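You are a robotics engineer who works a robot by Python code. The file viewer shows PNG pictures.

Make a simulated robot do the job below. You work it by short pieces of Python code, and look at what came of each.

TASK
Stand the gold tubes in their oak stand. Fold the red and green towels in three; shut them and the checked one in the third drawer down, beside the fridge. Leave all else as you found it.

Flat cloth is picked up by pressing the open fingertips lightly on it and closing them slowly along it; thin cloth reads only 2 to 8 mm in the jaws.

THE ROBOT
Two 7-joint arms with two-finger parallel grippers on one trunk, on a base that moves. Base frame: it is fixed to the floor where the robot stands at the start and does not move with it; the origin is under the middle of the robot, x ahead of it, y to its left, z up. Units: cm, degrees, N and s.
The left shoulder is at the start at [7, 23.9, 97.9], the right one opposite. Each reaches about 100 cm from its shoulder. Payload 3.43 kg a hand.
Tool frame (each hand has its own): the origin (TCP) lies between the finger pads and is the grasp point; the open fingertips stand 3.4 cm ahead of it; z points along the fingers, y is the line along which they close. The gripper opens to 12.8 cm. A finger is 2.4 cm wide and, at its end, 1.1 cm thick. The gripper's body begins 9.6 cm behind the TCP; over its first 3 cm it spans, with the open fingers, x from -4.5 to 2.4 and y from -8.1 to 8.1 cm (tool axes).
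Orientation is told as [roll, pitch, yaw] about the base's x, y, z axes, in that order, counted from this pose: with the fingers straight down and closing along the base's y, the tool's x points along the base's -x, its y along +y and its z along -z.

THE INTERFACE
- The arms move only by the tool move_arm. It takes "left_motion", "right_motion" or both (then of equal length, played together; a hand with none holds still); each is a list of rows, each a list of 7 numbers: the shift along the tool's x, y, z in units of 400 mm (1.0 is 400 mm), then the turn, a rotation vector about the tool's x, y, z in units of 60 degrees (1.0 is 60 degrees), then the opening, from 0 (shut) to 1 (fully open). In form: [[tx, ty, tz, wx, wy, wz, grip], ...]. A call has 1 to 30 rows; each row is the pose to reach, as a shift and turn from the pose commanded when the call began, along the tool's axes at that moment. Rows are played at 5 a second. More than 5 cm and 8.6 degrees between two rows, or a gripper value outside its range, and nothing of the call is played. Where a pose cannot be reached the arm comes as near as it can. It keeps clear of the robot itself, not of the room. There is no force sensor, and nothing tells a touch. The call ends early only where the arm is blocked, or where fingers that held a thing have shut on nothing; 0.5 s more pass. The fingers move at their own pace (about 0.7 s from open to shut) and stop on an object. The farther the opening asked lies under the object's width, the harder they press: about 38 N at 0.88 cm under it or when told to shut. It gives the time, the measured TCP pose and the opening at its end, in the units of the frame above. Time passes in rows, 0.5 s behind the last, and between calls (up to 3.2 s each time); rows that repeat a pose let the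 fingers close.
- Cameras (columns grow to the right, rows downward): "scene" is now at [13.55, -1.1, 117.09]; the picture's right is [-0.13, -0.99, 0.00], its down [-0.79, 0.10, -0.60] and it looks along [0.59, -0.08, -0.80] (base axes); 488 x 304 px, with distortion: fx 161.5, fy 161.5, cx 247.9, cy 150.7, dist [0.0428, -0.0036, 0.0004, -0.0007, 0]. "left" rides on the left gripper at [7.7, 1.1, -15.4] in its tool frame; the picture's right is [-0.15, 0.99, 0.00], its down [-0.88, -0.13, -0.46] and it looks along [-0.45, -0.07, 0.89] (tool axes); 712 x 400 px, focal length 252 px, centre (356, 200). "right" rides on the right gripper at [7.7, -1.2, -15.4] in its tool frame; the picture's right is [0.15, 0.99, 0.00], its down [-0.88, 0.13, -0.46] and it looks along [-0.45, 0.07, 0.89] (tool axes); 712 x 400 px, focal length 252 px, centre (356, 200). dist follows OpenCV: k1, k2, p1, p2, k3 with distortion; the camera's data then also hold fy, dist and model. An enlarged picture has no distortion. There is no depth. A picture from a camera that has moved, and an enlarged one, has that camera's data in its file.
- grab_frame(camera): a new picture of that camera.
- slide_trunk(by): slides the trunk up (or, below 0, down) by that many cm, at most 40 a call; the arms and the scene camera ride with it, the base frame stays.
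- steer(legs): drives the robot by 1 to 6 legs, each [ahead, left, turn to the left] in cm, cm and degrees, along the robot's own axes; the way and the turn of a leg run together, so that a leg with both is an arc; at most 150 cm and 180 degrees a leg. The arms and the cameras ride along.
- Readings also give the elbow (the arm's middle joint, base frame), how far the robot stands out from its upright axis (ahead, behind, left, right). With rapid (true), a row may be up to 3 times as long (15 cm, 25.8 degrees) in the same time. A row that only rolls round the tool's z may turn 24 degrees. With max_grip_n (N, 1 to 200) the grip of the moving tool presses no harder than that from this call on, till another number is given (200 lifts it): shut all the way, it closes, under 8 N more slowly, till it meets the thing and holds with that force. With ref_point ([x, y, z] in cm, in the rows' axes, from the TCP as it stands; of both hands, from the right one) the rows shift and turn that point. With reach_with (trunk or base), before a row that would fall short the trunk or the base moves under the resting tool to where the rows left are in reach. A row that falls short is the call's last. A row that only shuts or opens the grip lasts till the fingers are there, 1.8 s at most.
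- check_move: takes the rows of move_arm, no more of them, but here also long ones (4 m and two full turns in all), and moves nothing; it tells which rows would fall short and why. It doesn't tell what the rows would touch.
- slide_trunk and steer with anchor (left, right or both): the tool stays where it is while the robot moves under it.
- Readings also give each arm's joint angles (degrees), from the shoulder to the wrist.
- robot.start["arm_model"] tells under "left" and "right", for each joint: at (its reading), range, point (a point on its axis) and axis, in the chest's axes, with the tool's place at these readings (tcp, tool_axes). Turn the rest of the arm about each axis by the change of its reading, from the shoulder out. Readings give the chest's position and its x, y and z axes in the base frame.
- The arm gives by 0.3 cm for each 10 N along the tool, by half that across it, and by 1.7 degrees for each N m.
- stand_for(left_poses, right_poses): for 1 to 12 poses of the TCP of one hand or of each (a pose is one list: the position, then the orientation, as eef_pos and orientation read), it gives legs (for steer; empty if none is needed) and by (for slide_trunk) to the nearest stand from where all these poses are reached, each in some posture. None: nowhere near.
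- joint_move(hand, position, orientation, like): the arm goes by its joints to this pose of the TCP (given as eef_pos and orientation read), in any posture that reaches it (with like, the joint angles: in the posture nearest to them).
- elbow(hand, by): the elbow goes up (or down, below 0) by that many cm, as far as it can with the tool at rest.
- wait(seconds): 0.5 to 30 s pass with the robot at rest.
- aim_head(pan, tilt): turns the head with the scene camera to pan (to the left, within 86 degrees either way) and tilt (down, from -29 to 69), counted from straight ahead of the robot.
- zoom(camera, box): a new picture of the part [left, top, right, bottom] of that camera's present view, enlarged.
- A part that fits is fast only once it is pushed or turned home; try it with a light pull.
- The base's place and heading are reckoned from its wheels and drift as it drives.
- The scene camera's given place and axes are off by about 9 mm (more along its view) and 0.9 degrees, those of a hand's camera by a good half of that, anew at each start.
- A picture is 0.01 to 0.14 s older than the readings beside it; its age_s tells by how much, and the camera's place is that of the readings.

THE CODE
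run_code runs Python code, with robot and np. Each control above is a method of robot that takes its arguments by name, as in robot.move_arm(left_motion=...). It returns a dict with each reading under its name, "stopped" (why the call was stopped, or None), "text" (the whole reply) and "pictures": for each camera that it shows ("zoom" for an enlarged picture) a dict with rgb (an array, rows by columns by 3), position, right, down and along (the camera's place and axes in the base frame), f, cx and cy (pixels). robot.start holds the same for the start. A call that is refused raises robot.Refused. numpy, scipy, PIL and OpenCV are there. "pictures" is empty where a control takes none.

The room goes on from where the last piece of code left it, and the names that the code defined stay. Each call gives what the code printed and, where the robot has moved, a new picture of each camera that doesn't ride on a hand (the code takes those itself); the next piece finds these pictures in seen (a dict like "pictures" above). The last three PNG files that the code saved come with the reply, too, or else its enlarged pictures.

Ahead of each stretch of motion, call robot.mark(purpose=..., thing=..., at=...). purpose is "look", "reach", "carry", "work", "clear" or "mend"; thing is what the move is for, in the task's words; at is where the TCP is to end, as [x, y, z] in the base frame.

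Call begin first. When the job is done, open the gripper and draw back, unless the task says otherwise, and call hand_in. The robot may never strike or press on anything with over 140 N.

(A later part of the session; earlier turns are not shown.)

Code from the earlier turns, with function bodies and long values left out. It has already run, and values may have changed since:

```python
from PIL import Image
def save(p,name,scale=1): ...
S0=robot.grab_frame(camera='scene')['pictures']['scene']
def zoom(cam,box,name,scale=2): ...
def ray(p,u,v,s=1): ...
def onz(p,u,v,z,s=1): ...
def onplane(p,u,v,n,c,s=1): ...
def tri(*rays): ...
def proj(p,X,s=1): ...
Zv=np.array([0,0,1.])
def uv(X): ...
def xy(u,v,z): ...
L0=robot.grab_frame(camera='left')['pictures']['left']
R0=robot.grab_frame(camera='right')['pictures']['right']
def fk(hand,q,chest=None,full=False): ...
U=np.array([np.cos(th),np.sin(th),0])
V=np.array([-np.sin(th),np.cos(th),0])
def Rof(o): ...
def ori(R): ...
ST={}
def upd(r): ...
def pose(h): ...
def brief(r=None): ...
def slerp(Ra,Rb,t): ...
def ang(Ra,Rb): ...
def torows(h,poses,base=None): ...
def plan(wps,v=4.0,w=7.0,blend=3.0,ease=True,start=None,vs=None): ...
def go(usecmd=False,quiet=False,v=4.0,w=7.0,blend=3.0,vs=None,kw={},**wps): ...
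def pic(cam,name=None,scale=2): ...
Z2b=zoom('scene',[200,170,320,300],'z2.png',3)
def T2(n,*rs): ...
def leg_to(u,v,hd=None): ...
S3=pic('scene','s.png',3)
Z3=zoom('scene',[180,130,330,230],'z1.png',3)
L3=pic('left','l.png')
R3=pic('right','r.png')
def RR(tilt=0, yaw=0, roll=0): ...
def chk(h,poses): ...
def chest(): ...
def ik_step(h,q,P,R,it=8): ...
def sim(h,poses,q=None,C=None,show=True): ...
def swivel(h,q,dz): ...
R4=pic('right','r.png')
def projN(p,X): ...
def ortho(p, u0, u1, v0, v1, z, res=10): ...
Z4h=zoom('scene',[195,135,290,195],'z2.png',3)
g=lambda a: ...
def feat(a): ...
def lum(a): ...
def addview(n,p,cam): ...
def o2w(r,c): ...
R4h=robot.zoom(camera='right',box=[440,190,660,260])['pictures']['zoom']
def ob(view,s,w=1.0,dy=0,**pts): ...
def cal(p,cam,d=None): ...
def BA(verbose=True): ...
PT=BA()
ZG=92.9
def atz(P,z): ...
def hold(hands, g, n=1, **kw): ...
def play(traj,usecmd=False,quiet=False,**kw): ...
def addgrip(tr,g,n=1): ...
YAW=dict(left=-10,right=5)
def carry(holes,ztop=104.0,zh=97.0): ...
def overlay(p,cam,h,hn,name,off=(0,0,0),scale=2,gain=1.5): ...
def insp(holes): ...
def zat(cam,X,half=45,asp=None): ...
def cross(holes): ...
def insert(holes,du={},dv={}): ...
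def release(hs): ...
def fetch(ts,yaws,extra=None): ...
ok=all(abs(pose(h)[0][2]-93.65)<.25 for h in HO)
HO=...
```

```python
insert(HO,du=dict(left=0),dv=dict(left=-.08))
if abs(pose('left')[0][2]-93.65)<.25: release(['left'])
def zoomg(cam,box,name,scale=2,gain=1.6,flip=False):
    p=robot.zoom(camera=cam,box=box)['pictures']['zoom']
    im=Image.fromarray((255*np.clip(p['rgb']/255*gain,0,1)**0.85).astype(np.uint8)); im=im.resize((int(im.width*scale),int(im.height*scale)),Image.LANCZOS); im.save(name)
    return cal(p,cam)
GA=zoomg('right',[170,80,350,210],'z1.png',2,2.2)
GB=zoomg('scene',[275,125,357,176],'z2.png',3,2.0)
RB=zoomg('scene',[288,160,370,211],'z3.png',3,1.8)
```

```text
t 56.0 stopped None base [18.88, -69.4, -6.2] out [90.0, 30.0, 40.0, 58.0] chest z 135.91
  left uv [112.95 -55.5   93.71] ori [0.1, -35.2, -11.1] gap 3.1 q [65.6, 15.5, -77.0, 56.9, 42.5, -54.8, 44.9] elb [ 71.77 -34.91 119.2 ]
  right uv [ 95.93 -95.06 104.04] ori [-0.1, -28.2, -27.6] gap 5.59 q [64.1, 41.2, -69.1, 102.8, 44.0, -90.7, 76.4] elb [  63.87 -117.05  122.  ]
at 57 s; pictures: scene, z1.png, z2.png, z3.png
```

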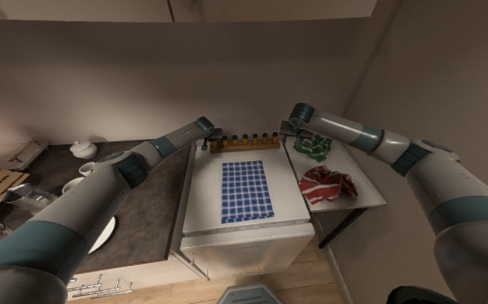

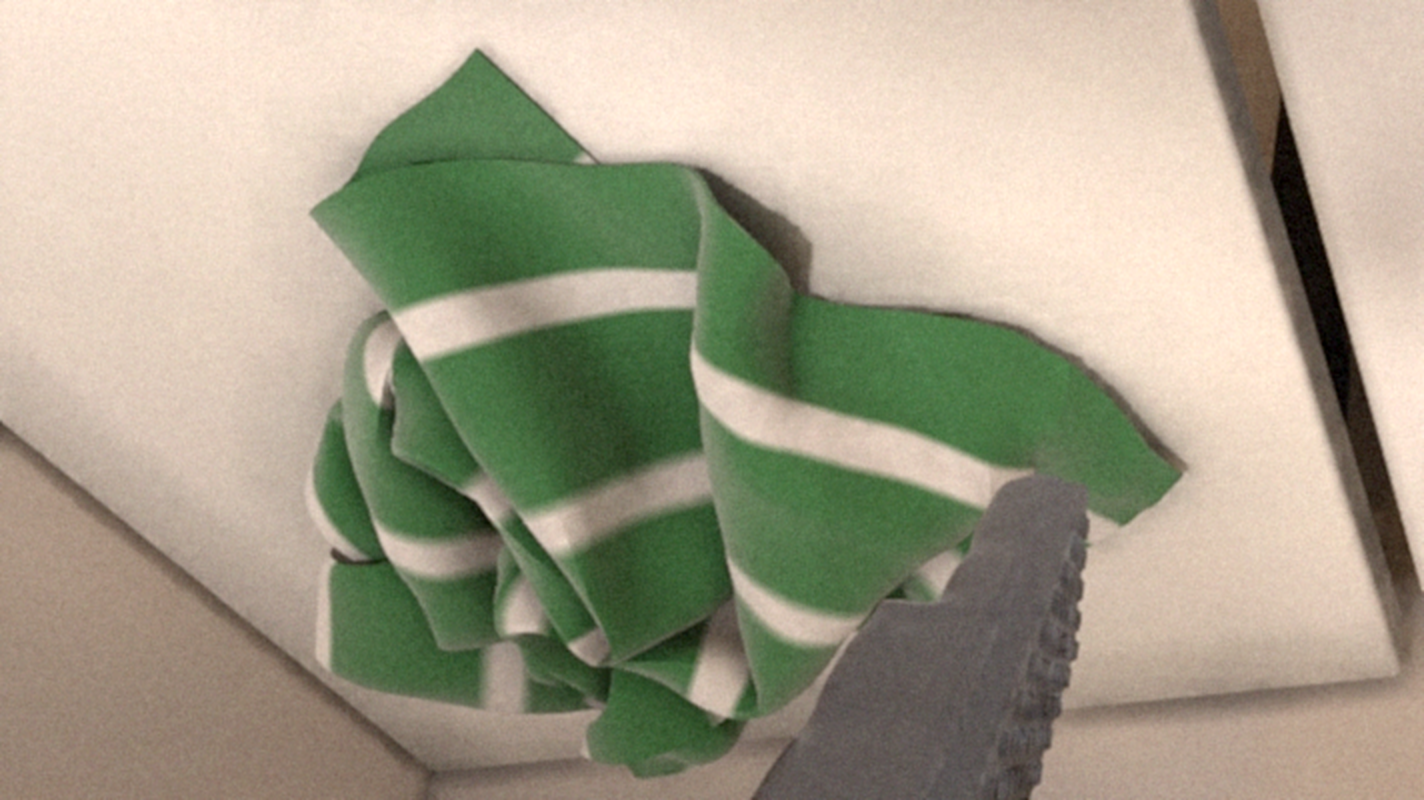

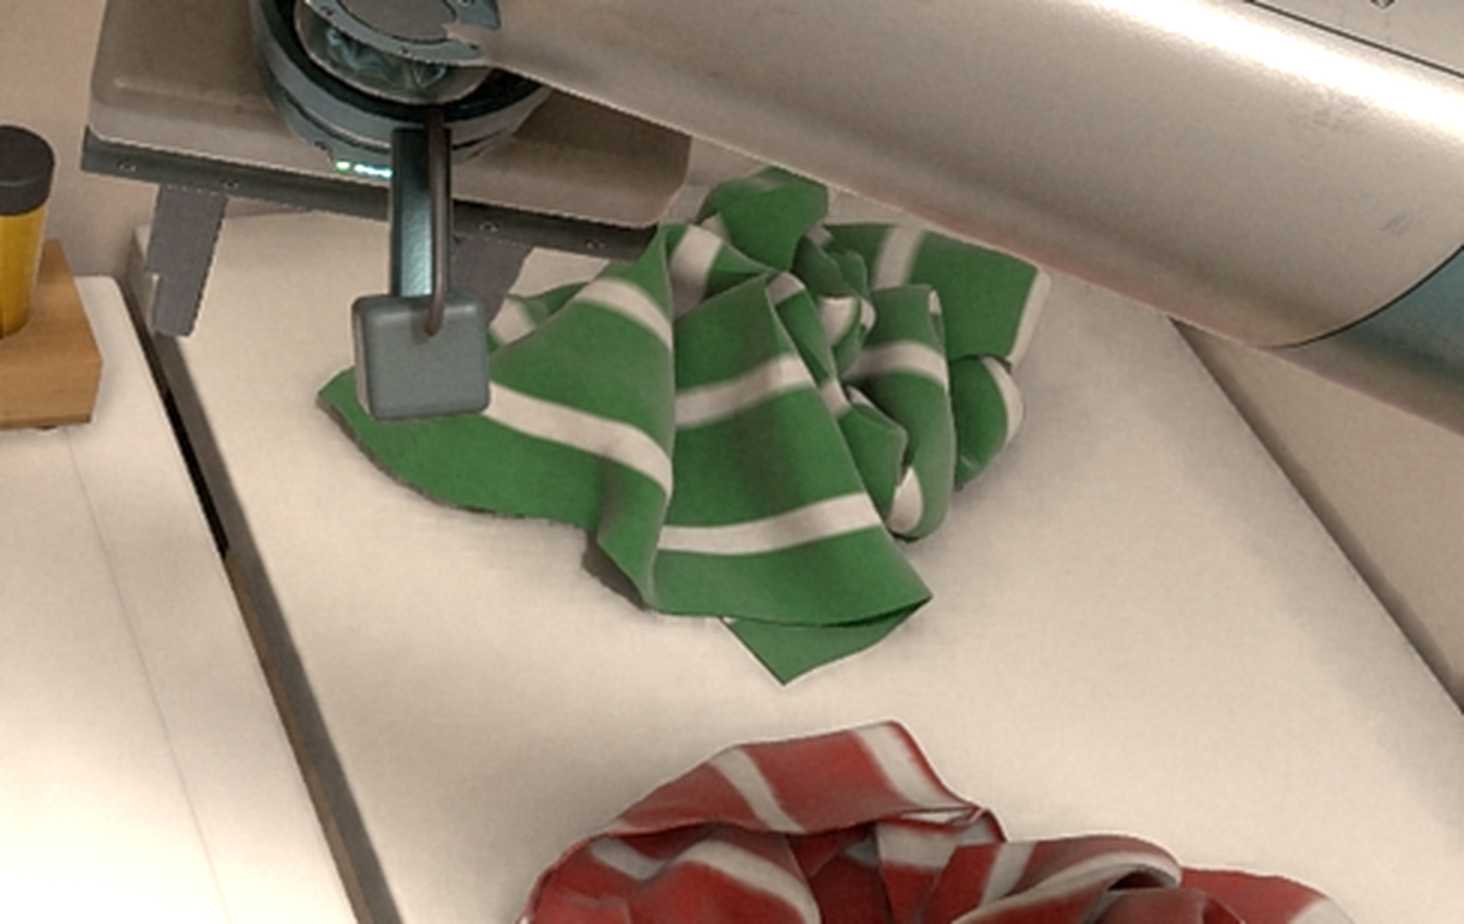

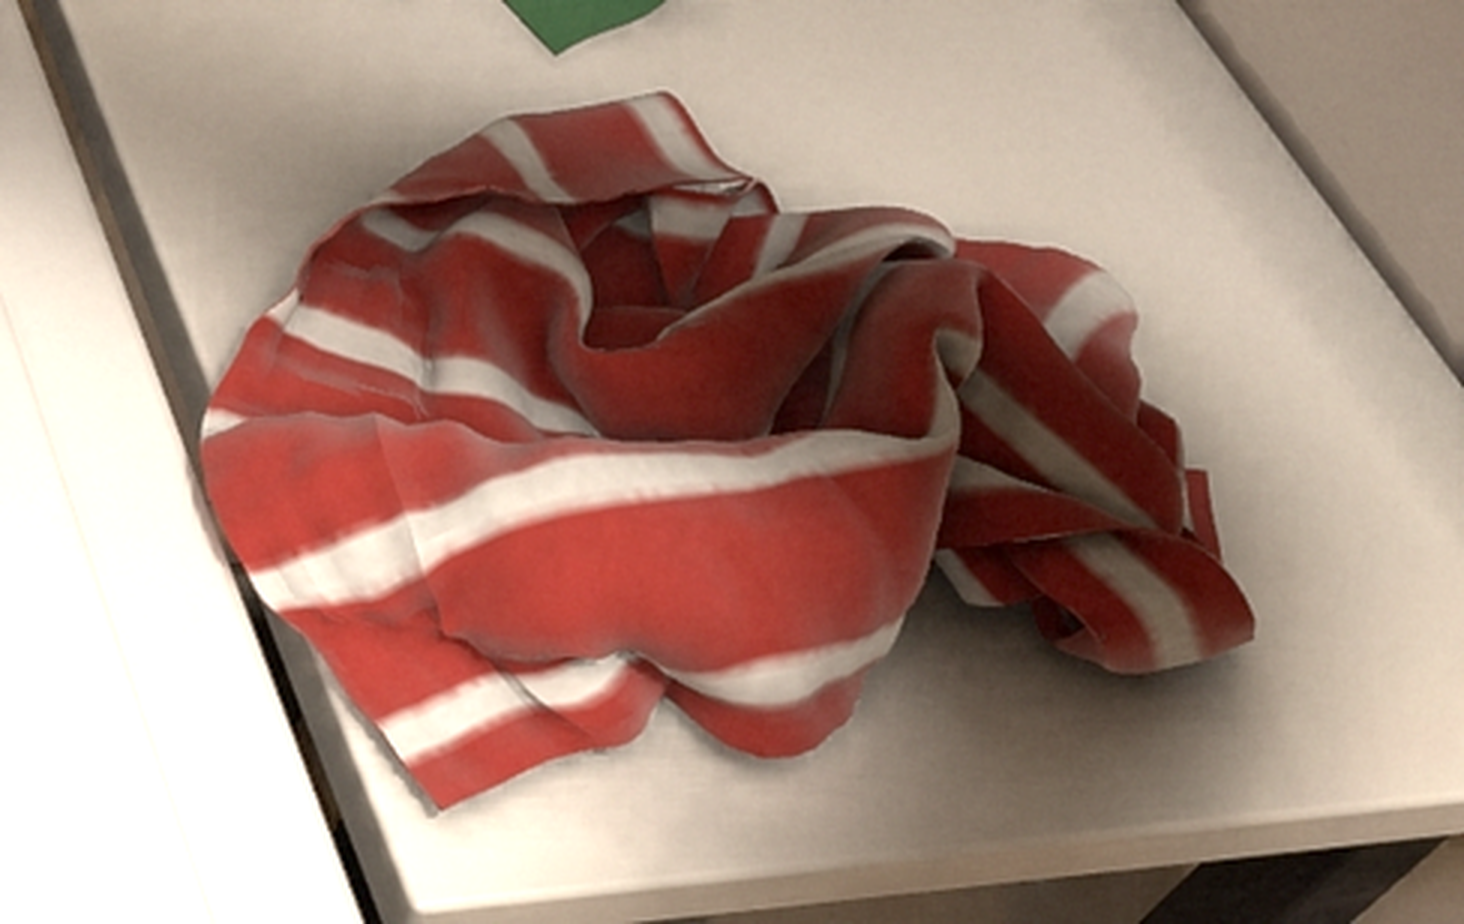

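```python
cS3=cal(S3,'scene');cL3=cal(L3,'left');cR3=cal(R3,'right');cZ3=cal(Z3,'scene')
T2('door TL front',ray(cL3,712,61,2),ray(cR3,1424,182,2))
T2('door TR back',ray(cR3,597,122,2),ray(cZ3,1243,852,3))
T2('door TL back',ray(cL3,728,148,2),ray(cR3,1385,252,2))
print('top edge',uv(onz(cR3,588,154,85,2)),uv(onz(cR3,1376,279,85,2)),uv(onz(cL3,738,176,85,2)),'table',uv(onz(cR3,568,203,85,2)),uv(onz(RB,415,915,85,3)))
for z in (82,83,84,85): print(z,'door',uv(onz(cR3,900,176,z,2)),uv(onz(cR3,900,84,z,2)),uv(onz(cL3,500,182,z,2)),uv(onz(cL3,500,95,z,2)),uv(onz(cS3,750,695,z,3)),uv(onz(cS3,750,722,z,3)))
T2('counter c',ray(cS3,503,778,3),ray(cal(Z2b,'scene'),596,350,3))
print('counter',uv(onz(cS3,503,778,91.2,3)),uv(onz(cS3,573,411,91.2,3)),'wall',uv(onz(cS3,1160,609,85,3)))
HZ=zoomg('scene',[0,255,150,304],'z1.png',3,1.0)
T2('gA',ray(GA,1185,470,2),ray(GB,320,397,3));T2('gB',ray(GA,310,211,2),ray(GB,931,597,3));T2('gC',ray(GA,478,48,2),ray(GB,783,684,3))
T2('rA',ray(cal(R4,'right'),503,4,2),ray(RB,441,808,3),ray(cR3,541,241,2))
```

```text
door TL front uv [ 60.05 -43.41  83.63] [0.05, 0.05]
door TR back uv [ 64.23 -97.21  84.3 ] [0.09, 0.09]
door TL back uv [ 64.61 -43.11  84.  ] [0.08, 0.08]
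top edge [ 65.99 -97.63  85.  ] [ 66.26 -43.71  85.  ] [ 66.31 -42.74  85.  ] table [ 69.01 -98.82  85.  ] [ 69.04 -99.01  85.  ]
82 door [ 64.55 -77.16  82.  ] [ 59.38 -78.81  82.  ] [ 64.43 -58.62  82.  ] [ 59.57 -56.9   82.  ] [ 64.02 -70.82  82.  ] [ 60.6  -70.41  82.  ]
83 door [ 64.54 -77.51  83.  ] [ 59.51 -79.11  83.  ] [ 64.43 -58.24  83.  ] [ 59.69 -56.56  83.  ] [ 63.69 -70.78  83.  ] [ 60.31 -70.38  83.  ]
84 door [ 64.53 -77.87  84.  ] [ 59.64 -79.42  84.  ] [ 64.42 -57.85  84.  ] [ 59.81 -56.23  84.  ] [ 63.36 -70.73  84.  ] [ 60.03 -70.34  84.  ]
85 door [ 64.53 -78.22  85.  ] [ 59.77 -79.73  85.  ] [ 64.41 -57.47  85.  ] [ 59.94 -55.89  85.  ] [ 63.03 -70.69  85.  ] [ 59.75 -70.3   85.  ]
counter c uv [ 56.64 -41.06  89.7 ] [0.51, 0.51]
counter [ 55.79 -41.91  91.2 ] [119.64 -40.68  91.2 ] wall [  69.12 -134.55   85.  ]
gA uv [ 109.23 -102.91   85.95] [0.03, 0.03]
gB uv [  97.3  -119.11   86.76] [0.05, 0.05]
gC uv [  95.41 -113.84   85.37] [0.04, 0.04]
rA uv [  71.39 -100.39   85.77] [0.07, 0.04, 0.09]
at 57 s; pictures: z1.png
```

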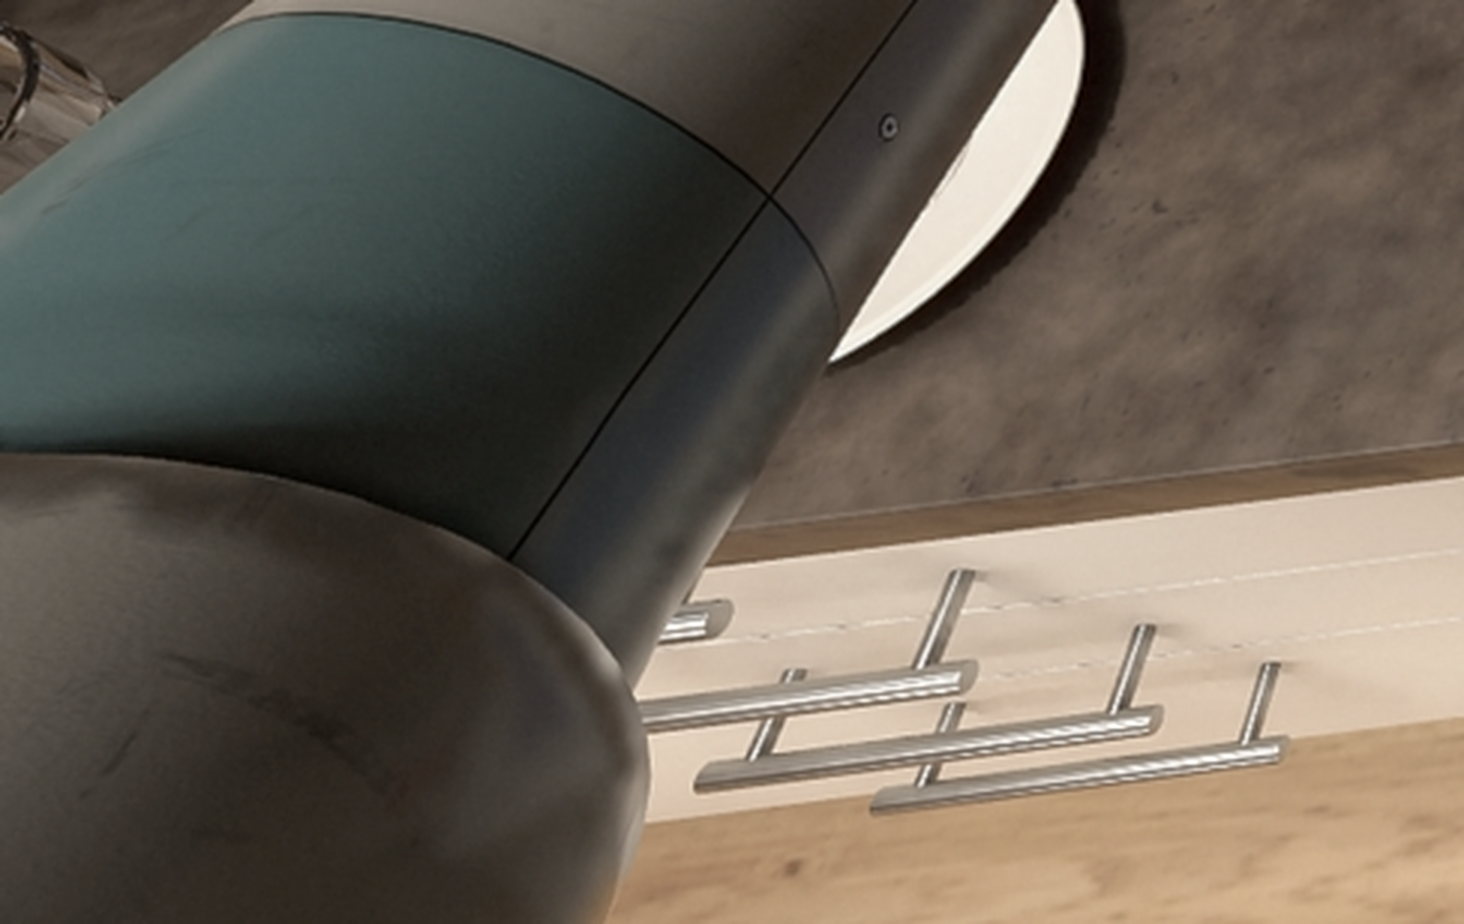

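```python
cS0,cL0,cR0=cal(S0,'scene'),cal(L0,'left'),cal(R0,'right')
a=T2('h3R',ray(cS0,781,478,3),ray(cL0,213,404,2),ray(cR0,889,478,2));b=T2('h3L',ray(cS0,661,481,3),ray(cR0,1158,532,2))
T2('h4R',ray(cS0,778,516,3),ray(cL0,340,337,2),ray(cR0,845,396,2));T2('h2L',ray(cS0,646,425,3),ray(cR0,1412,748,2))
T2('post foot',ray(cL0,273,450,2),ray(cR0,897,523,2))
for z in (51,51.5,52): print(z,uv(onz(HZ,1157,718,z,3)),uv(onz(HZ,697,780,z,3)),uv(onz(HZ,1143,629,z,3)))
def RT(zdir,ydir):
    # tool frame from finger direction and closing direction, in room axes
    z=np.array(zdir,float);z/=np.linalg.norm(z);y=np.array(ydir,float);y-=z*(y@z);y/=np.linalg.norm(y);M=np.c_[np.cross(y,z),y,z]
    return np.c_[U,V,Zv]@M
def simslide(h,dz,q=None,P=None):
    c,A=chest(); P=P or pose(h); q=np.array(ST[h+'_joint angles'] if q is None else q)
    for s in np.linspace(0,dz,12): q=sim(h,[(*P,0)],q=q,C=(c+[0,0,s],A),show=(s==dz))
    return q
simslide('right',-22); simslide('right',-16);
```

```text
h3R uv [56.57 -6.56 51.19] [0.13, 0.07, 0.09]
h3L uv [56.24 13.08 51.55] [0.1, 0.1]
h4R uv [56.58 -6.55 38.78] [0.16, 0.04, 0.19]
h2L uv [56.18 13.19 65.61] [0.19, 0.19]
post foot uv [60.18 -4.47 51.04] [0.07, 0.07]
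51 [57.04 -6.3  51.  ] [57.02 14.03 51.  ] [60.67 -4.2  51.  ]
51.5 [56.96 -6.59 51.5 ] [56.94 13.64 51.5 ] [60.57 -4.5  51.5 ]
52 [56.88 -6.88 52.  ] [56.85 13.25 52.  ] [60.47 -4.81 52.  ]
right q [  82.64   39.23  -61.47  102.08   59.53 -108.18   71.75] elbow end [  67.83 -116.09  110.94] v range -116.1 -116.1 zmin 110.9 maxerr 0.0 q6 -108.0 -108.0 q4 102.0 102.0
right q [  77.26   40.42  -63.42  103.95   55.71 -103.75   73.32] elbow end [  66.89 -116.76  113.69] v range -116.8 -116.8 zmin 113.7 maxerr 0.0 q6 -104.0 -104.0 q4 104.0 104.0
at 57 s; pictures: none, as the robot has not moved
```

```python
def RH(t,a,s=1):
    t=np.radians(t);a=np.radians(a); z0=np.array([np.sin(t),0,-np.cos(t)]); return RT(z0*np.cos(a)+np.array([0,1,0])*np.sin(a),s*np.array([np.cos(t),0,np.sin(t)]))
def simw(h,wps,start,q,dz=0,show=True):
    c,A=chest(); t=plan({h:wps},start={h:start}); return sim(h,t[h],q=q,C=(c+[0,0,dz],A),show=show),t[h]
for (t,a,s) in((60,20,1),(60,35,1),(70,35,1),(60,0,1)):
    Rh=RH(t,a,s); P,R=pose('left'); print('---',t,a,s,ori(Rh))
    w1=[(P-R[:,2]*3.5+[0,0,6],R,.33),(xy(70,-30,112),RR(15,-10),.4),(xy(45,-8,100),slerp(RR(0,0),Rh,.6),.4),(xy(46,-2,80),Rh,.4)]
    q,tt=simw('left',w1,(P,R,.33),ST['left_joint angles'])
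    dz=-24; H=xy(56.9,1,51.3)-Rh[:,2]*0.8
    q,tt=simw('left',[(H,Rh,.4)],(w1[-1][0]+[0,0,dz],Rh,.4),q,dz)
    q,tt=simw('left',[(H-U*38,Rh,.4)],(H,Rh,.4),q,dz)
```

```text
--- 60 20 1 [ 61.52   9.85 -78.4 ]
left q [  34.68   70.68 -146.74   96.72  -52.55  -91.77   72.8 ] elbow end [ 40.28  -3.36 121.36] v range -34.4 -0.2 zmin 119.8 maxerr 7.56 q6 -92.0 -55.0 q4 59.0 144.0
left q [  40.96   66.01 -143.89   85.41  -47.42  -78.41   75.34] elbow end [44.07 -4.85 95.75] v range -4.9 -3.5 zmin 95.8 maxerr 0.0 q6 -90.0 -78.0 q4 85.0 96.0
left q [ -12.41   50.49 -138.81   59.41  -38.92 -110.65  100.26] elbow end [ 24.83 -11.42  84.26] v range -11.4 -4.8 zmin 84.3 maxerr 0.0 q6 -111.0 -81.0 q4 59.0 86.0
--- 60 35 1 [ 64.69  16.67 -64.67]
left q [  27.88   69.51 -133.3   101.22  -38.79  -97.22   63.84] elbow end [ 39.57  -3.89 119.69] v range -34.3 -0.2 zmin 119.7 maxerr 8.15 q6 -97.0 -57.0 q4 59.0 144.0
left q [  34.59   65.08 -129.92   89.46  -33.02  -83.68   62.43] elbow end [43.3  -5.41 94.04] v range -5.4 -4.0 zmin 94.0 maxerr 0.0 q6 -95.0 -84.0 q4 89.0 100.0
left q [ -10.5    51.85 -131.13   68.98  -31.28 -110.42   93.86] elbow end [ 26.16 -10.94  84.44] v range -10.9 -5.3 zmin 84.4 maxerr 0.0 q6 -110.0 -85.0 q4 69.0 90.0
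--- 70 35 1 [ 73.4   11.31 -62.56]
left q [  23.88   65.15 -132.54   95.19  -39.77 -105.44   72.63] elbow end [ 39.64  -5.32 116.61] v range -34.4 -0.2 zmin 116.6 maxerr 9.12 q6 -105.0 -57.0 q4 59.0 144.0
left q [  30.32   60.88 -129.54   83.09  -34.93  -91.54   72.15] elbow end [43.31 -7.01 91.01] v range -7.0 -5.5 zmin 91.0 maxerr 0.0 q6 -104.0 -92.0 q4 83.0 94.0
left q [ -14.86   47.2  -127.3    58.59  -28.87 -113.81  102.04] elbow end [ 23.56 -13.43  82.51] v range -13.4 -7.0 zmin 82.5 maxerr 0.0 q6 -114.0 -93.0 q4 59.0 84.0
--- 60 0 1 [ 60.   -0.  -95.9]
left q [ 126.39  147.   -147.     85.9   -38.2    31.39  -16.93] elbow end [  6.89 -18.19 113.06] v range -34.4 -0.3 zmin 113.1 maxerr 6.0 q6 -85.0 31.0 q4 59.0 144.0
left q [ 145.18  147.   -147.     73.23  -56.01   35.05   -5.93] elbow end [ 15.68 -18.23  81.73] v range -18.2 -18.2 zmin 81.7 maxerr 3.82 q6 31.0 35.0 q4 73.0 85.0
left q [ 125.43  147.   -147.     39.39  -18.48   74.04  -46.7 ] elbow end [  6.51 -18.19  89.51] v range -18.2 -18.2 zmin 82.4 maxerr 6.79 q6 36.0 74.0 q4 39.0 73.0
at 57 s; pictures: none, as the robot has not moved
```

```python
def simw(h,wps,start,q,dz=0,show=True,du=0,dv=0):
    c,A=chest(); c=c+xy(du,dv,dz); t=plan({h:wps},start={h:start})[h]; q=np.array(q,float); Q=[];E=[];Wr=[];er=[]
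    for P,R,g in t:
        q,e=ik_step(h,q,A.T@(P-c),A.T@R); pts=fk(h,q,full=True)[2]; Q.append(q);E.append(uv(c+A@pts[3]));Wr.append(uv(c+A@pts[5]));er.append(e)
    Q,E,Wr=map(np.array,(Q,E,Wr))
    if show: print(' qend',q.round(),'min',Q.min(0).round(),'max',Q.max(0).round(),'\n   elb end',E[-1].round(),'min',E.min(0).round(),'max',E.max(0).round(),'wr',Wr[-1].round(),'err',round(max(er),2),'maxstep',np.abs(np.diff(Q,axis=0)).max().round() if len(Q)>1 else 0)
    return q,t
for (t,a,s) in((55,25,1),(55,40,1),(60,30,-1)):
    Rh=RH(t,a,s); P,R=pose('left'); print('---',t,a,s,ori(Rh))
    w1=[(P-R[:,2]*3.5+[0,0,6],R,.33),(xy(68,-22,106),RR(5,0),.4),(xy(45,-4,101),RR(0,-20*s),.4),(xy(47,-1,76),Rh,.4)]
    q,tt=simw('left',w1,(P,R,.33),ST['left_joint angles'])
    dz=-20; H=xy(56.9,1,51.3)-Rh[:,2]*0.8
    q,tt=simw('left',[(H,Rh,.4)],(w1[-1][0]+[0,0,dz],Rh,.4),q,dz)
    q,tt=simw('left',[(H-U*36,Rh,.4)],(H,Rh,.4),q,dz)
```

```text
--- 55 25 1 [ 57.6   14.03 -74.99]
 qend [  35.   66. -146.   93.  -42.  -88.   71.] min [  35.   16. -147.   59.  -42.  -88.  -10.] max [ 77. 118. -71. 132.  82. -40.  71.] 
   elb end [ 42.  -5. 119.] min [ 20. -34. 119.] max [ 72.  -0. 147.] wr [ 29. -11.  88.] err 3.81 maxstep 18.0
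 qend [  40.   61. -144.   82.  -37.  -76.   72.] min [  36.   61. -146.   82.  -42.  -86.   71.] max [  40.   65. -144.   92.  -37.  -76.   72.] 
   elb end [46. -7. 97.] min [43. -7. 97.] max [46. -5. 99.] wr [39. -9. 64.] err 0.0 maxstep 4.0
 qend [  -7.   49. -140.   62.  -34. -103.   96.] min [  -7.   49. -145.   62.  -40. -103.   73.] max [  38.   61. -140.   83.  -34.  -78.   96.] 
   elb end [ 27. -12.  87.] min [ 27. -12.  87.] max [45. -7. 97.] wr [ 3. -9. 64.] err 0.0 maxstep 6.0
--- 55 40 1 [ 61.79  21.63 -61.4 ]
 qend [  37.   61. -146.   96.  -23.  -97.   68.] min [  37.   16. -147.   59.  -24.  -97.   -9.] max [ 70. 118. -71. 132.  82. -44.  68.] 
   elb end [ 45.  -7. 116.] min [ 20. -34. 116.] max [ 72.  -0. 147.] wr [ 32. -16.  86.] err 0.01 maxstep 16.0
 qend [  41.   55. -143.   84.  -18.  -84.   66.] min [  38.   55. -145.   84.  -23.  -94.   66.] max [  41.   60. -143.   94.  -18.  -84.   67.] 
   elb end [48. -9. 95.] min [45. -9. 95.] max [48. -7. 96.] wr [ 42. -15.  62.] err 0.0 maxstep 4.0
 qend [  -2.   47. -141.   69.  -19. -105.   93.] min [  -2.   47. -144.   69.  -22. -105.   67.] max [  39.   56. -141.   85.  -19.  -86.   93.] 
   elb end [ 30. -13.  86.] min [ 30. -13.  86.] max [48. -9. 94.] wr [  6. -15.  62.] err 0.0 maxstep 5.0
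--- 60 30 -1 [-63.43 -14.48 110.67]
 qend [ 137.  147. -147.   99.   20.   -2.   85.] min [  52.   16. -147.   59.   20.  -83.   29.] max [137. 147. -71. 132.  83.  -2.  85.] 
   elb end [ 11. -18. 109.] min [  4. -34. 109.] max [ 72.  -0. 146.] wr [40. -4. 98.] err 21.06 maxstep 10.0
 qend [ 149.  147. -147.   89.    4.   -4.   99.] min [ 139.  147. -147.   89.    4.   -4.   88.] max [ 149.  147. -147.   97.   16.   -3.   99.] 
   elb end [ 18. -18.  85.] min [ 13. -18.  85.] max [ 18. -18.  88.] wr [46. -1. 76.] err 22.89 maxstep 4.0
 qend [ 119.  147. -147.   72.   27.   40.   95.] min [ 119.  147. -147.   72.    2.   -3.   83.] max [ 147.  147. -147.   89.   37.   40.  102.] 
   elb end [  4. -18.  97.] min [  4. -18.  85.] max [ 17. -18.  97.] wr [15.  3. 73.] err 26.03 maxstep 10.0
at 57 s; pictures: none, as the robot has not moved
```

```python
T2('deck',ray(cL3,458,33,2),ray(cR3,803,7,2));T2('deck',ray(cL3,594,28,2),ray(cR3,926,47,2))
cZ4h=cal(Z4h,'scene');cR4h=cal(R4h,'right')
T2('fold R',ray(cZ4h,1027,392,3),ray(cR4h,135,150,2));T2('fold L',ray(cZ4h,422,432,3),ray(cR4h,1325,120,2))
for n in PT:
    if n[0]=='g' and uv(PT[n])[0]>93: print(uv(PT[n]),end=' ')
print()
P,R=pose('left')
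w1=[(P-R[:,2]*3.5+[0,0,6],R,.33),(xy(72,-45,103),RR(5,0),.35)]
q,tt=simw('left',w1,(P,R,.33),ST['left_joint angles'])
for t,a in((55,0),(60,-10),(50,-15)):
    Rh=RH(t,a); H=xy(56.9,3.6,51.3)-Rh[:,2]*.8; kw=dict(dz=-20,du=-38,dv=57)
    q2,tt=simw('left',[(H-Rh[:,2]*9,Rh,.35),(H,Rh,.35)],(xy(34,12,83),RR(5,0),.35),q,**kw)
    q2,tt=simw('left',[(H-U*38,Rh,.35)],(H,Rh,.35),q2,**kw)
print('right')
Rp=RT([-0.03,0,-1],[-1,0,0]);print(ori(Rp))
q,tt=simw('right',[(xy(100,-71,96),Rp,.5),(xy(100,-71,88.8),Rp,.5)],(*pose('right'),.44),ST['right_joint angles'])
q,tt=simw('right',[(xy(94,-72,101),Rp,.5),(xy(78,-80,114),Rp,.5)],(xy(100,-71,88.8),Rp,.5),q)
q,tt=simw('right',[(xy(38,-2,82),RR(0,0),.5),(xy(38,-30,52),RR(0,0),.5)],(xy(40,-23,94),Rp,.5),q,**kw)
```

```text
deck uv [ 44.57 -79.04  26.85] [0.31, 0.31]
deck uv [ 46.65 -59.    25.61] [0.18, 0.18]
fold R uv [100.51 -81.97  85.65] [0.0, 0.0]
fold L uv [100.   -59.38  86.76] [0.12, 0.12]
[ 97.9  -65.79  85.73] [ 94.27 -76.08  85.46] [ 94.2  -79.38  85.53] [ 97.74 -69.21  85.78] [ 97.57 -72.63  85.73] [ 97.62 -76.06  85.65] [ 97.49 -79.36  85.77] [ 94.73 -62.48  85.45] [ 94.63 -65.91  85.43] [ 94.39 -69.22  85.45] [ 94.36 -72.65  85.49] 
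 qend [ 62.  50. -73. 132.  68. -97.  78.] min [ 62.  16. -77.  59.  43. -97.  45.] max [ 70.  50. -73. 132.  68. -57.  78.] 
   elb end [ 61. -13. 123.] min [ 61. -34. 120.] max [ 72. -13. 123.] wr [ 70. -45. 127.] err 0.0 maxstep 8.0
 qend [  54.   19. -119.   71.  -12.  -56.   35.] min [  54.   19. -120.   71.  -12.  -98.   32.] max [ 62.  48. -75. 132.  66. -56.  76.] 
   elb end [28. 25. 90.] min [23. 25. 90.] max [ 28.  44. 102.] wr [37.  4. 65.] err 0.0 maxstep 9.0
 qend [  32.   25. -130.  106.  -34. -101.   37.] min [  32.   20. -130.   74.  -34. -101.   35.] max [  54.   25. -119.  106.  -13.  -59.   37.] 
   elb end [15. 29. 81.] min [15. 25. 81.] max [28. 30. 90.] wr [-1.  4. 65.] err 0.0 maxstep 6.0
 qend [  51.   22. -116.   69.  -31.  -48.   44.] min [  51.   22. -118.   69.  -31.  -97.   37.] max [ 62.  49. -74. 132.  65. -48.  76.] 
   elb end [26. 27. 89.] min [23. 27. 89.] max [ 26.  44. 102.] wr [36.  8. 63.] err 0.0 maxstep 8.0
 qend [  27.   31. -126.  103.  -50.  -90.   36.] min [  27.   24. -126.   73.  -50.  -90.   36.] max [  50.   31. -117.  103.  -31.  -51.   43.] 
   elb end [11. 33. 81.] min [11. 28. 81.] max [25. 34. 89.] wr [-2.  8. 63.] err 0.0 maxstep 6.0
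 qend [  49.   27. -105.   72.  -20.  -33.   29.] min [  49.   27. -107.   72.  -20.  -97.   25.] max [ 62.  49. -74. 132.  66. -33.  76.] 
   elb end [25. 30. 89.] min [23. 30. 89.] max [ 25.  44. 102.] wr [39. 10. 66.] err 0.0 maxstep 9.0
 qend [  23.   39. -113.  110.  -47.  -72.   29.] min [  23.   28. -113.   75.  -47.  -72.   28.] max [  48.   39. -105.  110.  -21.  -35.   29.] 
   elb end [ 8. 39. 83.] min [ 8. 31. 83.] max [24. 39. 89.] wr [ 1. 10. 66.] err 0.0 maxstep 6.0
right
[ 1.72  0.   84.1 ]
 qend [ 69.   1. -86.  39.  75. -78. -52.] min [ 64.   1. -86.  39.  45. -89. -52.] max [ 74.  41. -70. 102.  76. -78.  73.] 
   elb end [ 73. -89. 121.] min [  65. -117.  121.] max [ 74. -89. 124.] wr [101. -71. 112.] err 0.0 maxstep 8.0
 qend [  82.   33.  -77.  115.   89. -101.   -9.] min [  70.    4.  -86.   46.   75. -101.  -48.] max [ 82.  33. -77. 115.  89. -80.  -9.] 
   elb end [  70. -112.  131.] min [  70. -112.  122.] max [ 74. -91. 131.] wr [ 79. -80. 138.] err 0.0 maxstep 10.0
 qend [ 49.  35. -94.  90.  54. -65.  65.] min [  49.    7.  -94.   90.   54. -101.   -5.] max [ 82.  35. -77. 115.  89. -65.  90.] 
   elb end [ 23. -56.  91.] min [ 23. -56.  91.] max [ 36. -37. 111.] wr [ 38. -30.  76.] err 0.0 maxstep 8.0
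at 57 s; pictures: none, as the robot has not moved
```

```python
P,R=pose('left');Pr,Rr=pose('right')
robot.mark(purpose='reach',thing='checked towel',at=list(xy(99.3,-70.7,88.6)))
go(left=[(P-R[:,2]*3.5+[0,0,6],R,.33),(xy(80,-42,103),RR(12,0),.35),(xy(73,-42,103),RR(5,0),.35)],
   right=[(xy(96,-92,103.5),slerp(Rr,Rp,.12),.43),(xy(99,-73,97),slerp(Rr,Rp,.9),.42),(xy(99.3,-70.7,92),Rp,.42)],vs=[3,4,3])
RC=cal(pic('right','r.png'),'right'); LC=cal(pic('left','l.png'),'left')
Z6=zoomg('scene',[195,115,305,185],'z1.png',3,1.4)
```

```text
t 61.9 stopped None base [18.88, -69.4, -6.2] out [80.0, 30.0, 64.0, 32.0] chest z 135.92
  left uv [ 73.02 -41.96 103.14] ori [-0.1, -4.8, -6.0] gap 4.39 q [63.7, 53.8, -73.9, 131.1, 69.9, -94.3, 74.1] elb [ 58.49 -10.54 124.4 ]
  right uv [ 99.41 -70.59  91.99] ori [1.6, 0.1, 84.0] gap 5.3 q [70.9, 4.4, -83.6, 48.0, 73.6, -81.8, -46.4] elb [ 73.47 -91.23 122.3 ]
at 62 s; pictures: scene, r.png, l.png, z1.png
```

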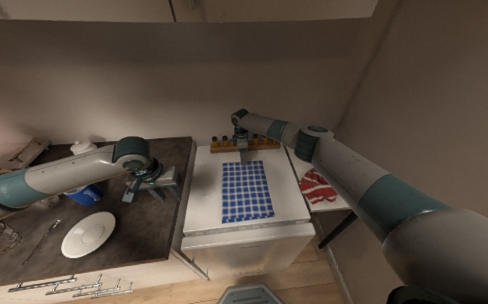

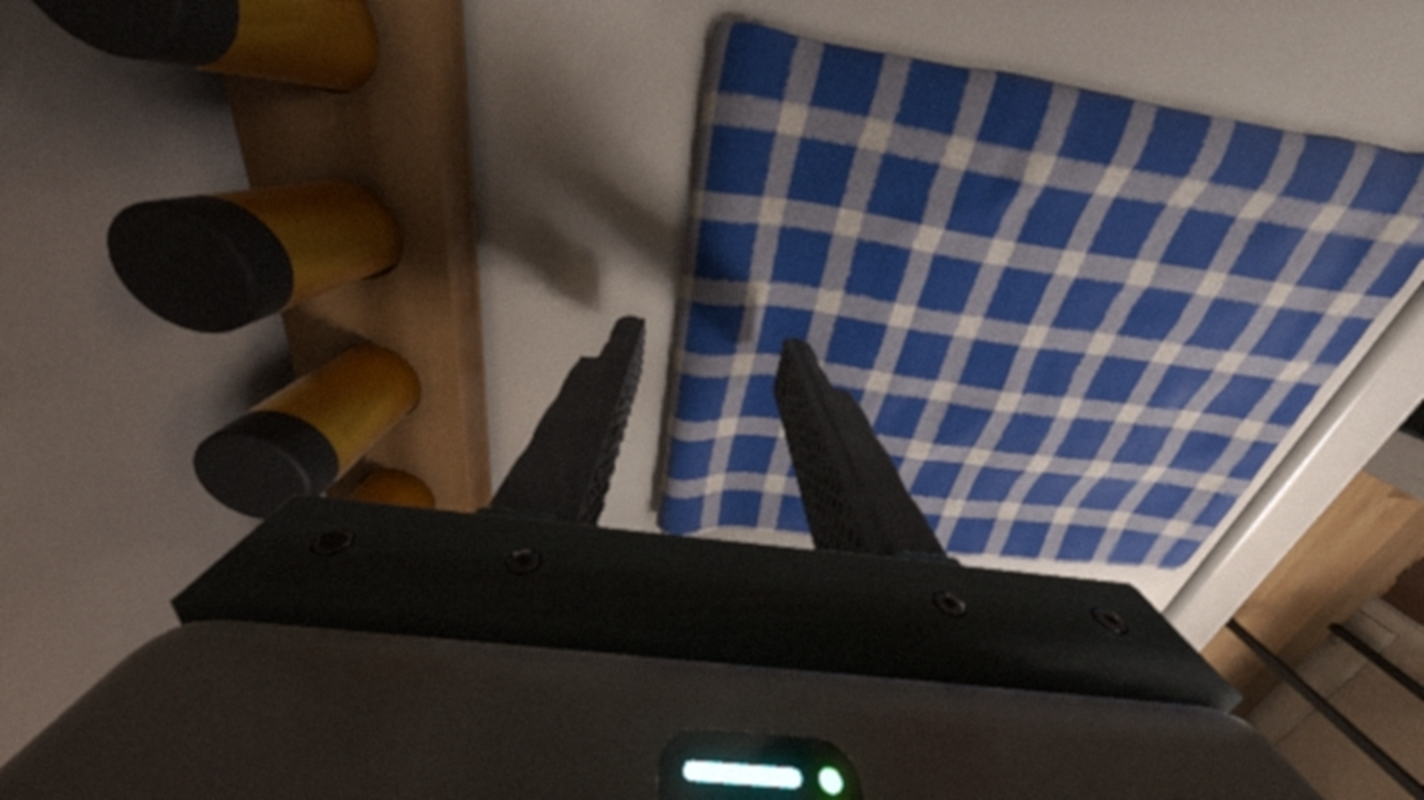

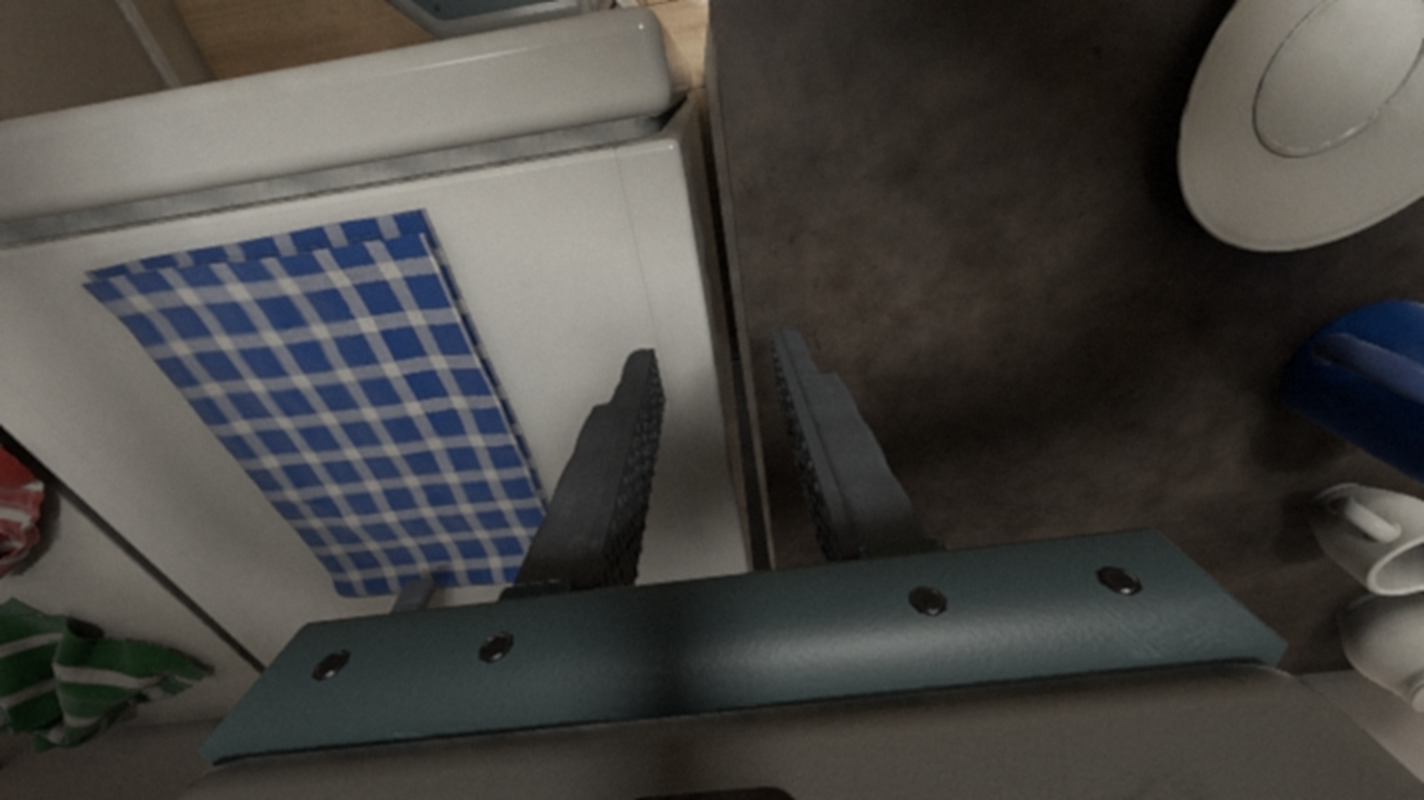

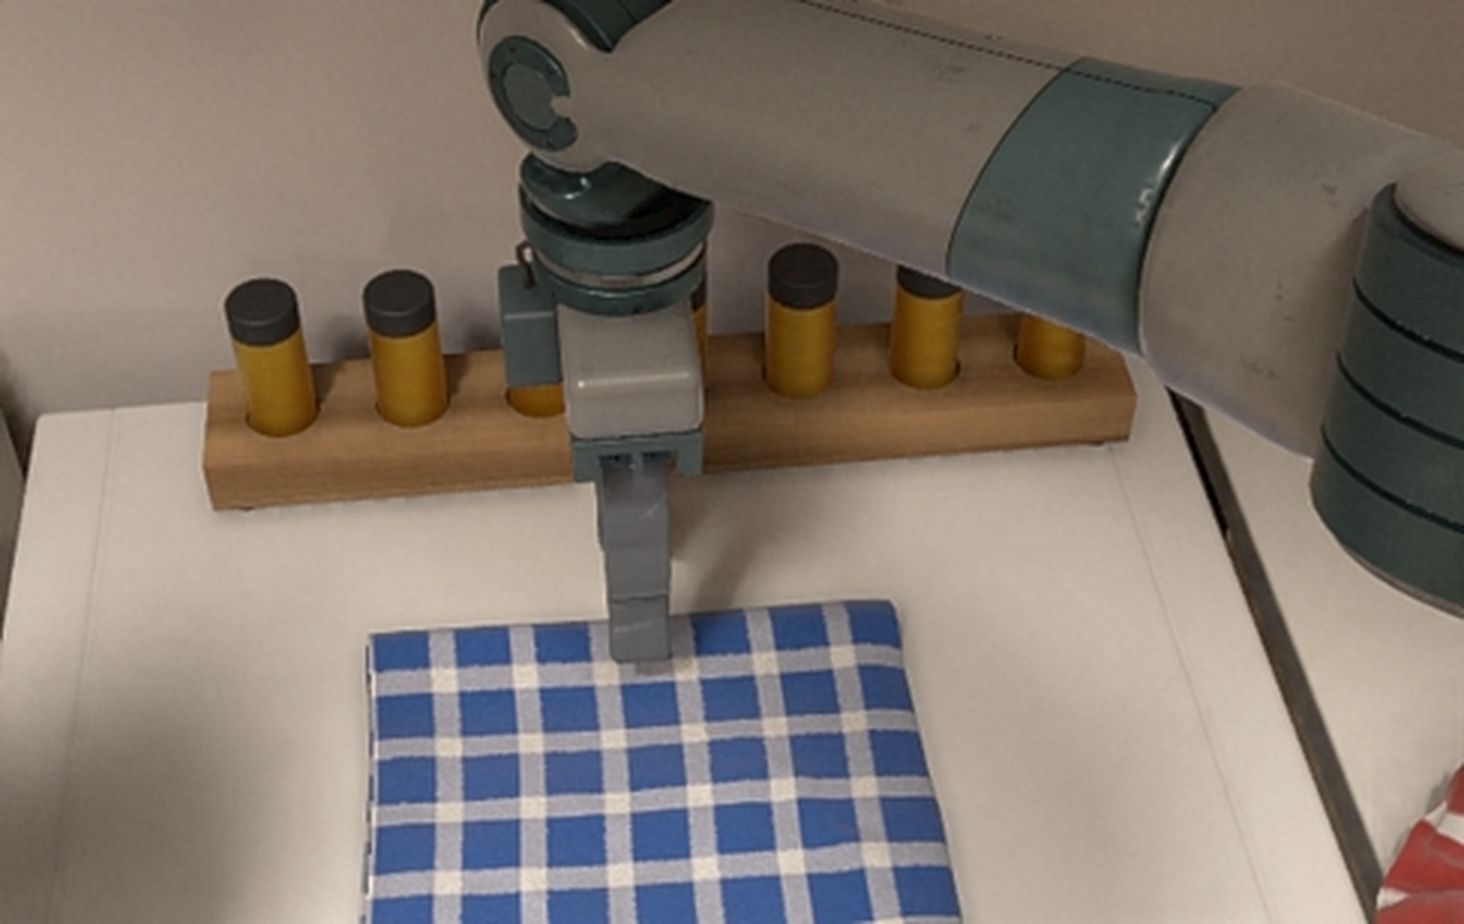

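```python
print(uv(onz(RC,681,320,85.8,2)),uv(onz(RC,672,320,85.0,2)))
def pinch(hands,zt,g0,step=0.7,gend=1.4,force=25):
    """hands:{h:(P_tcp_xy,R,side)} side=+1: the finger on tool +y stays put, -1 the other, 0 both move"""
    tr={}
    for h,(P,R,side) in hands.items():
        z=zt[h] if isinstance(zt,dict) else zt
        P=np.array(P,float); yh=R[:,1].copy(); yh[2]=0; yh/=np.linalg.norm(yh)
        gs=np.linspace(g0,gend,int(np.ceil((g0-gend)/step))+1)[1:]
        L=[(atz(P,z)+yh*side*(g0-g)/2,R,g/12.8) for g in gs]
        L+=[(atz(P,z)+yh*side*(g0-0.6)/2,R,0.0)]*2
        tr[h]=L
    return play(tr,usecmd=True,max_grip_n=force)
PP=xy(99.2,-70.7,88.6)
go(right=[(PP,Rp,.42)],v=1.5)
RD=zoomg('right',[250,110,470,240],'z2.png',2,1.8)
```

```text
[100.56 -70.89  85.8 ] [100.96 -70.57  85.  ]
t 63.3 stopped None base [18.88, -69.4, -6.2] out [80.0, 30.0, 64.0, 31.0] chest z 135.93
  left uv [ 73.01 -41.93 103.15] ori [-0.1, -4.9, -6.0] gap 4.39 q [63.7, 53.8, -74.0, 131.1, 69.9, -94.3, 74.1] elb [ 58.49 -10.54 124.4 ]
  right uv [ 99.21 -70.74  88.69] ori [1.7, 0.1, 84.0] gap 5.28 q [68.5, 3.0, -83.7, 44.0, 72.3, -79.2, -48.6] elb [ 72.86 -90.19 120.6 ]
at 63 s; pictures: scene, z2.png
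```

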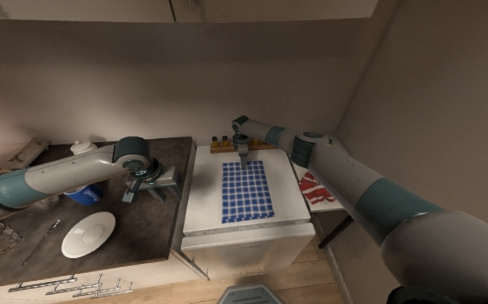

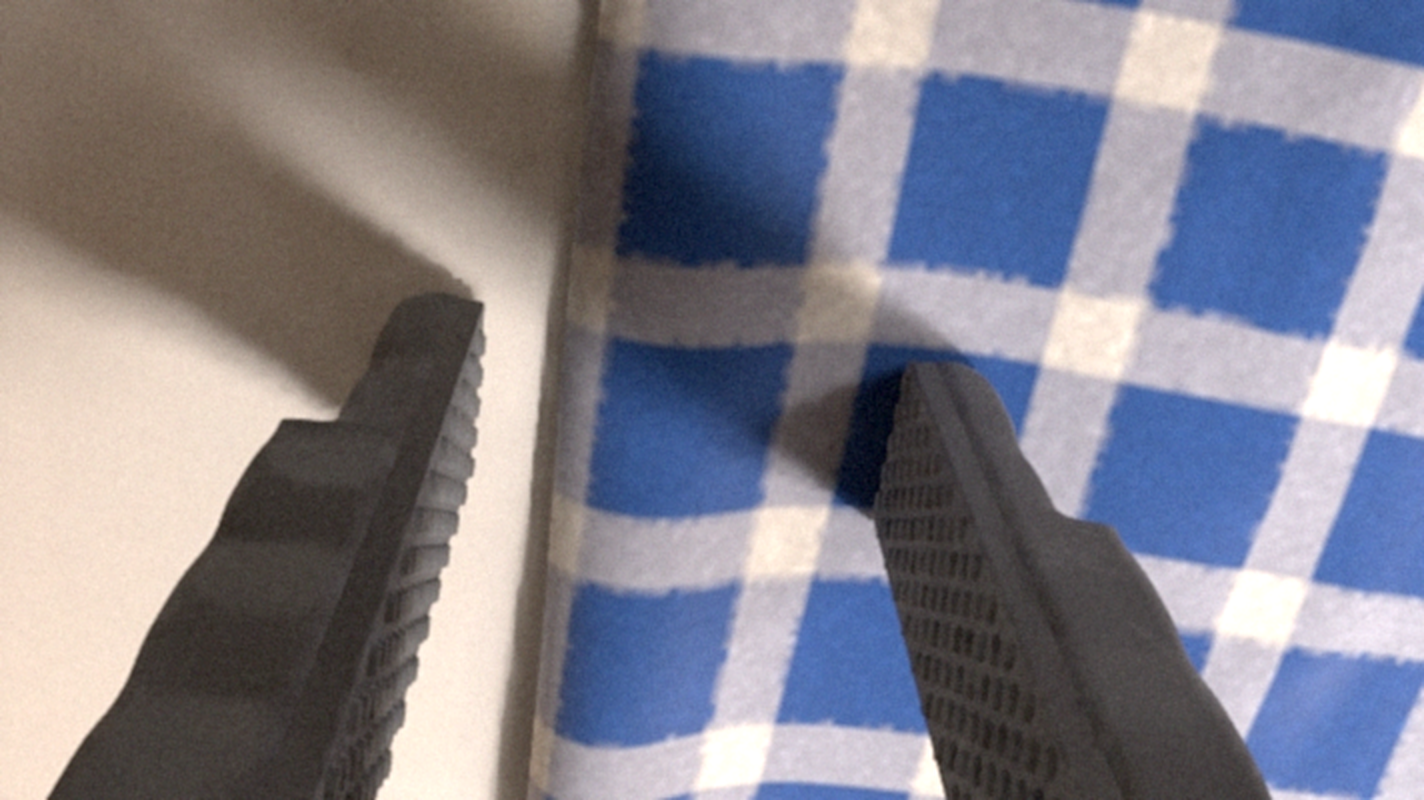

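```python
robot.mark(purpose='work',thing='checked towel',at=list(xy(96.9,-70.7,88.5)))
pinch(dict(right=(PP,Rp,1)),88.45,5.3)
RD=zoomg('right',[200,80,520,260],'z2.png',2,1.8)
```

```text
t 65.2 stopped None base [18.88, -69.4, -6.2] out [78.0, 30.0, 64.0, 33.0] chest z 135.86
  left uv [ 72.99 -41.94 103.15] ori [-0.1, -4.9, -6.0] gap 4.39 q [63.7, 53.8, -73.9, 131.0, 70.0, -94.3, 74.0] elb [ 58.49 -10.54 124.4 ]
  right uv [ 96.86 -70.73  88.72] ori [1.7, 0.0, 84.0] gap 0.41 q [68.4, 6.7, -86.0, 53.4, 73.0, -79.5, -42.6] elb [ 72.74 -92.92 120.3 ]
at 65 s; pictures: scene, z2.png
```

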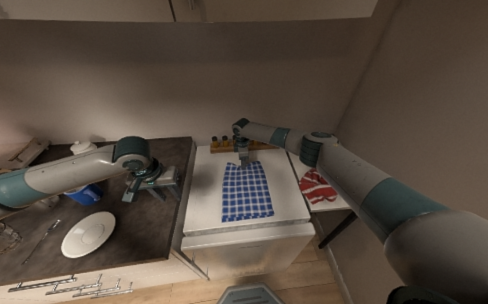

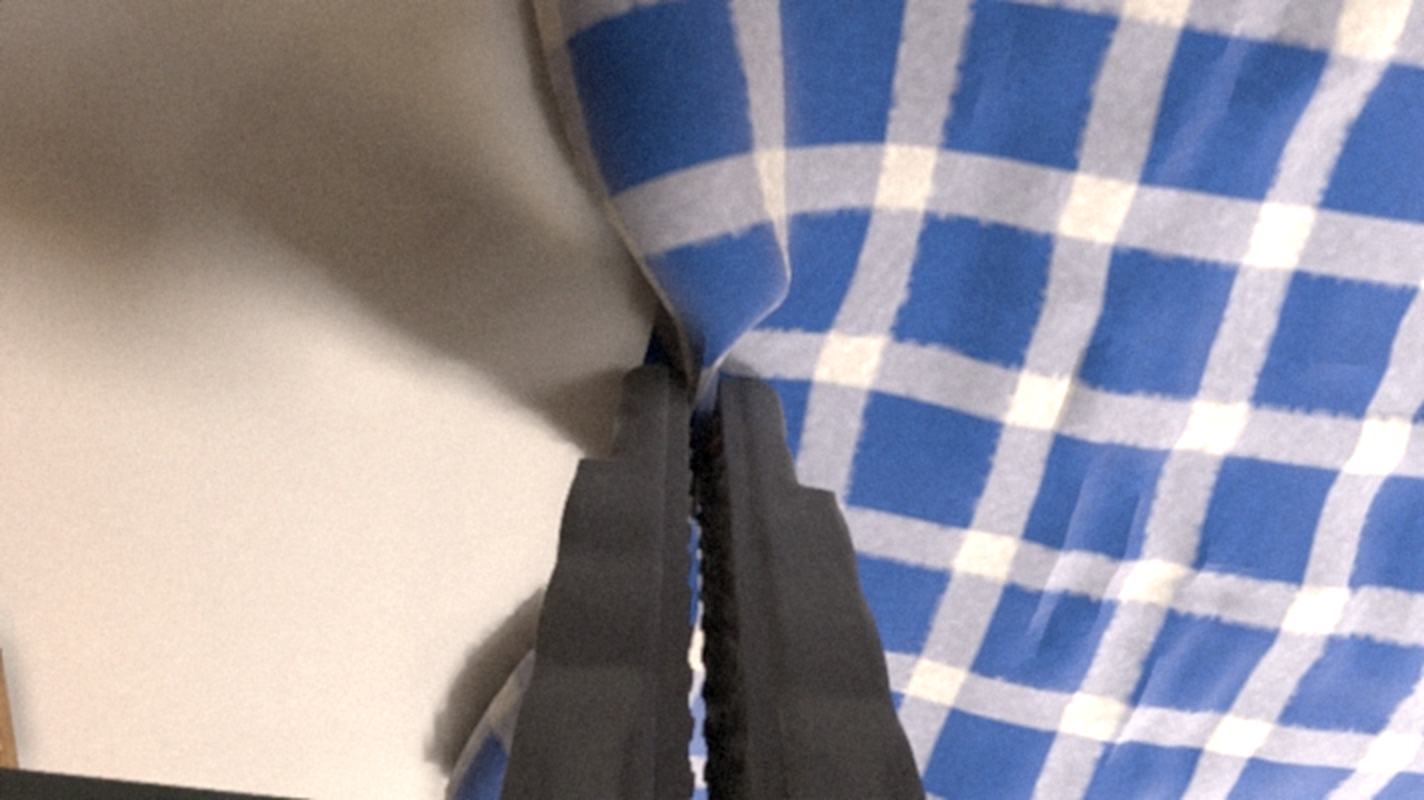

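```python
robot.mark(purpose='carry',thing='checked towel',at=list(xy(80,-78,114)))
go(right=[(xy(95,-70.7,94),Rp,0),(xy(88,-72,105),Rp,0)],usecmd=True,v=2.5)
RD=cal(pic('right','r.png'),'right');LC=zoomg('left',[0,60,360,320],'l.png',2,1.4)
Z6=zoomg('scene',[185,135,325,230],'z1.png',3,1.4)
```

```text
t 67.6 stopped None base [18.88, -69.4, -6.2] out [69.0, 30.0, 64.0, 42.0] chest z 135.82
  left uv [ 73.02 -41.93 103.14] ori [-0.1, -4.9, -6.0] gap 4.39 q [63.7, 53.8, -73.9, 131.0, 70.0, -94.3, 74.0] elb [ 58.48 -10.44 124.4 ]
  right uv [ 88.01 -72.06 105.03] ori [1.8, 0.1, 84.0] gap 0.41 q [77.3, 19.5, -81.6, 90.2, 79.5, -94.6, -20.7] elb [  73.22 -102.42  127.2 ]
at 68 s; pictures: scene, r.png, l.png, z1.png
```

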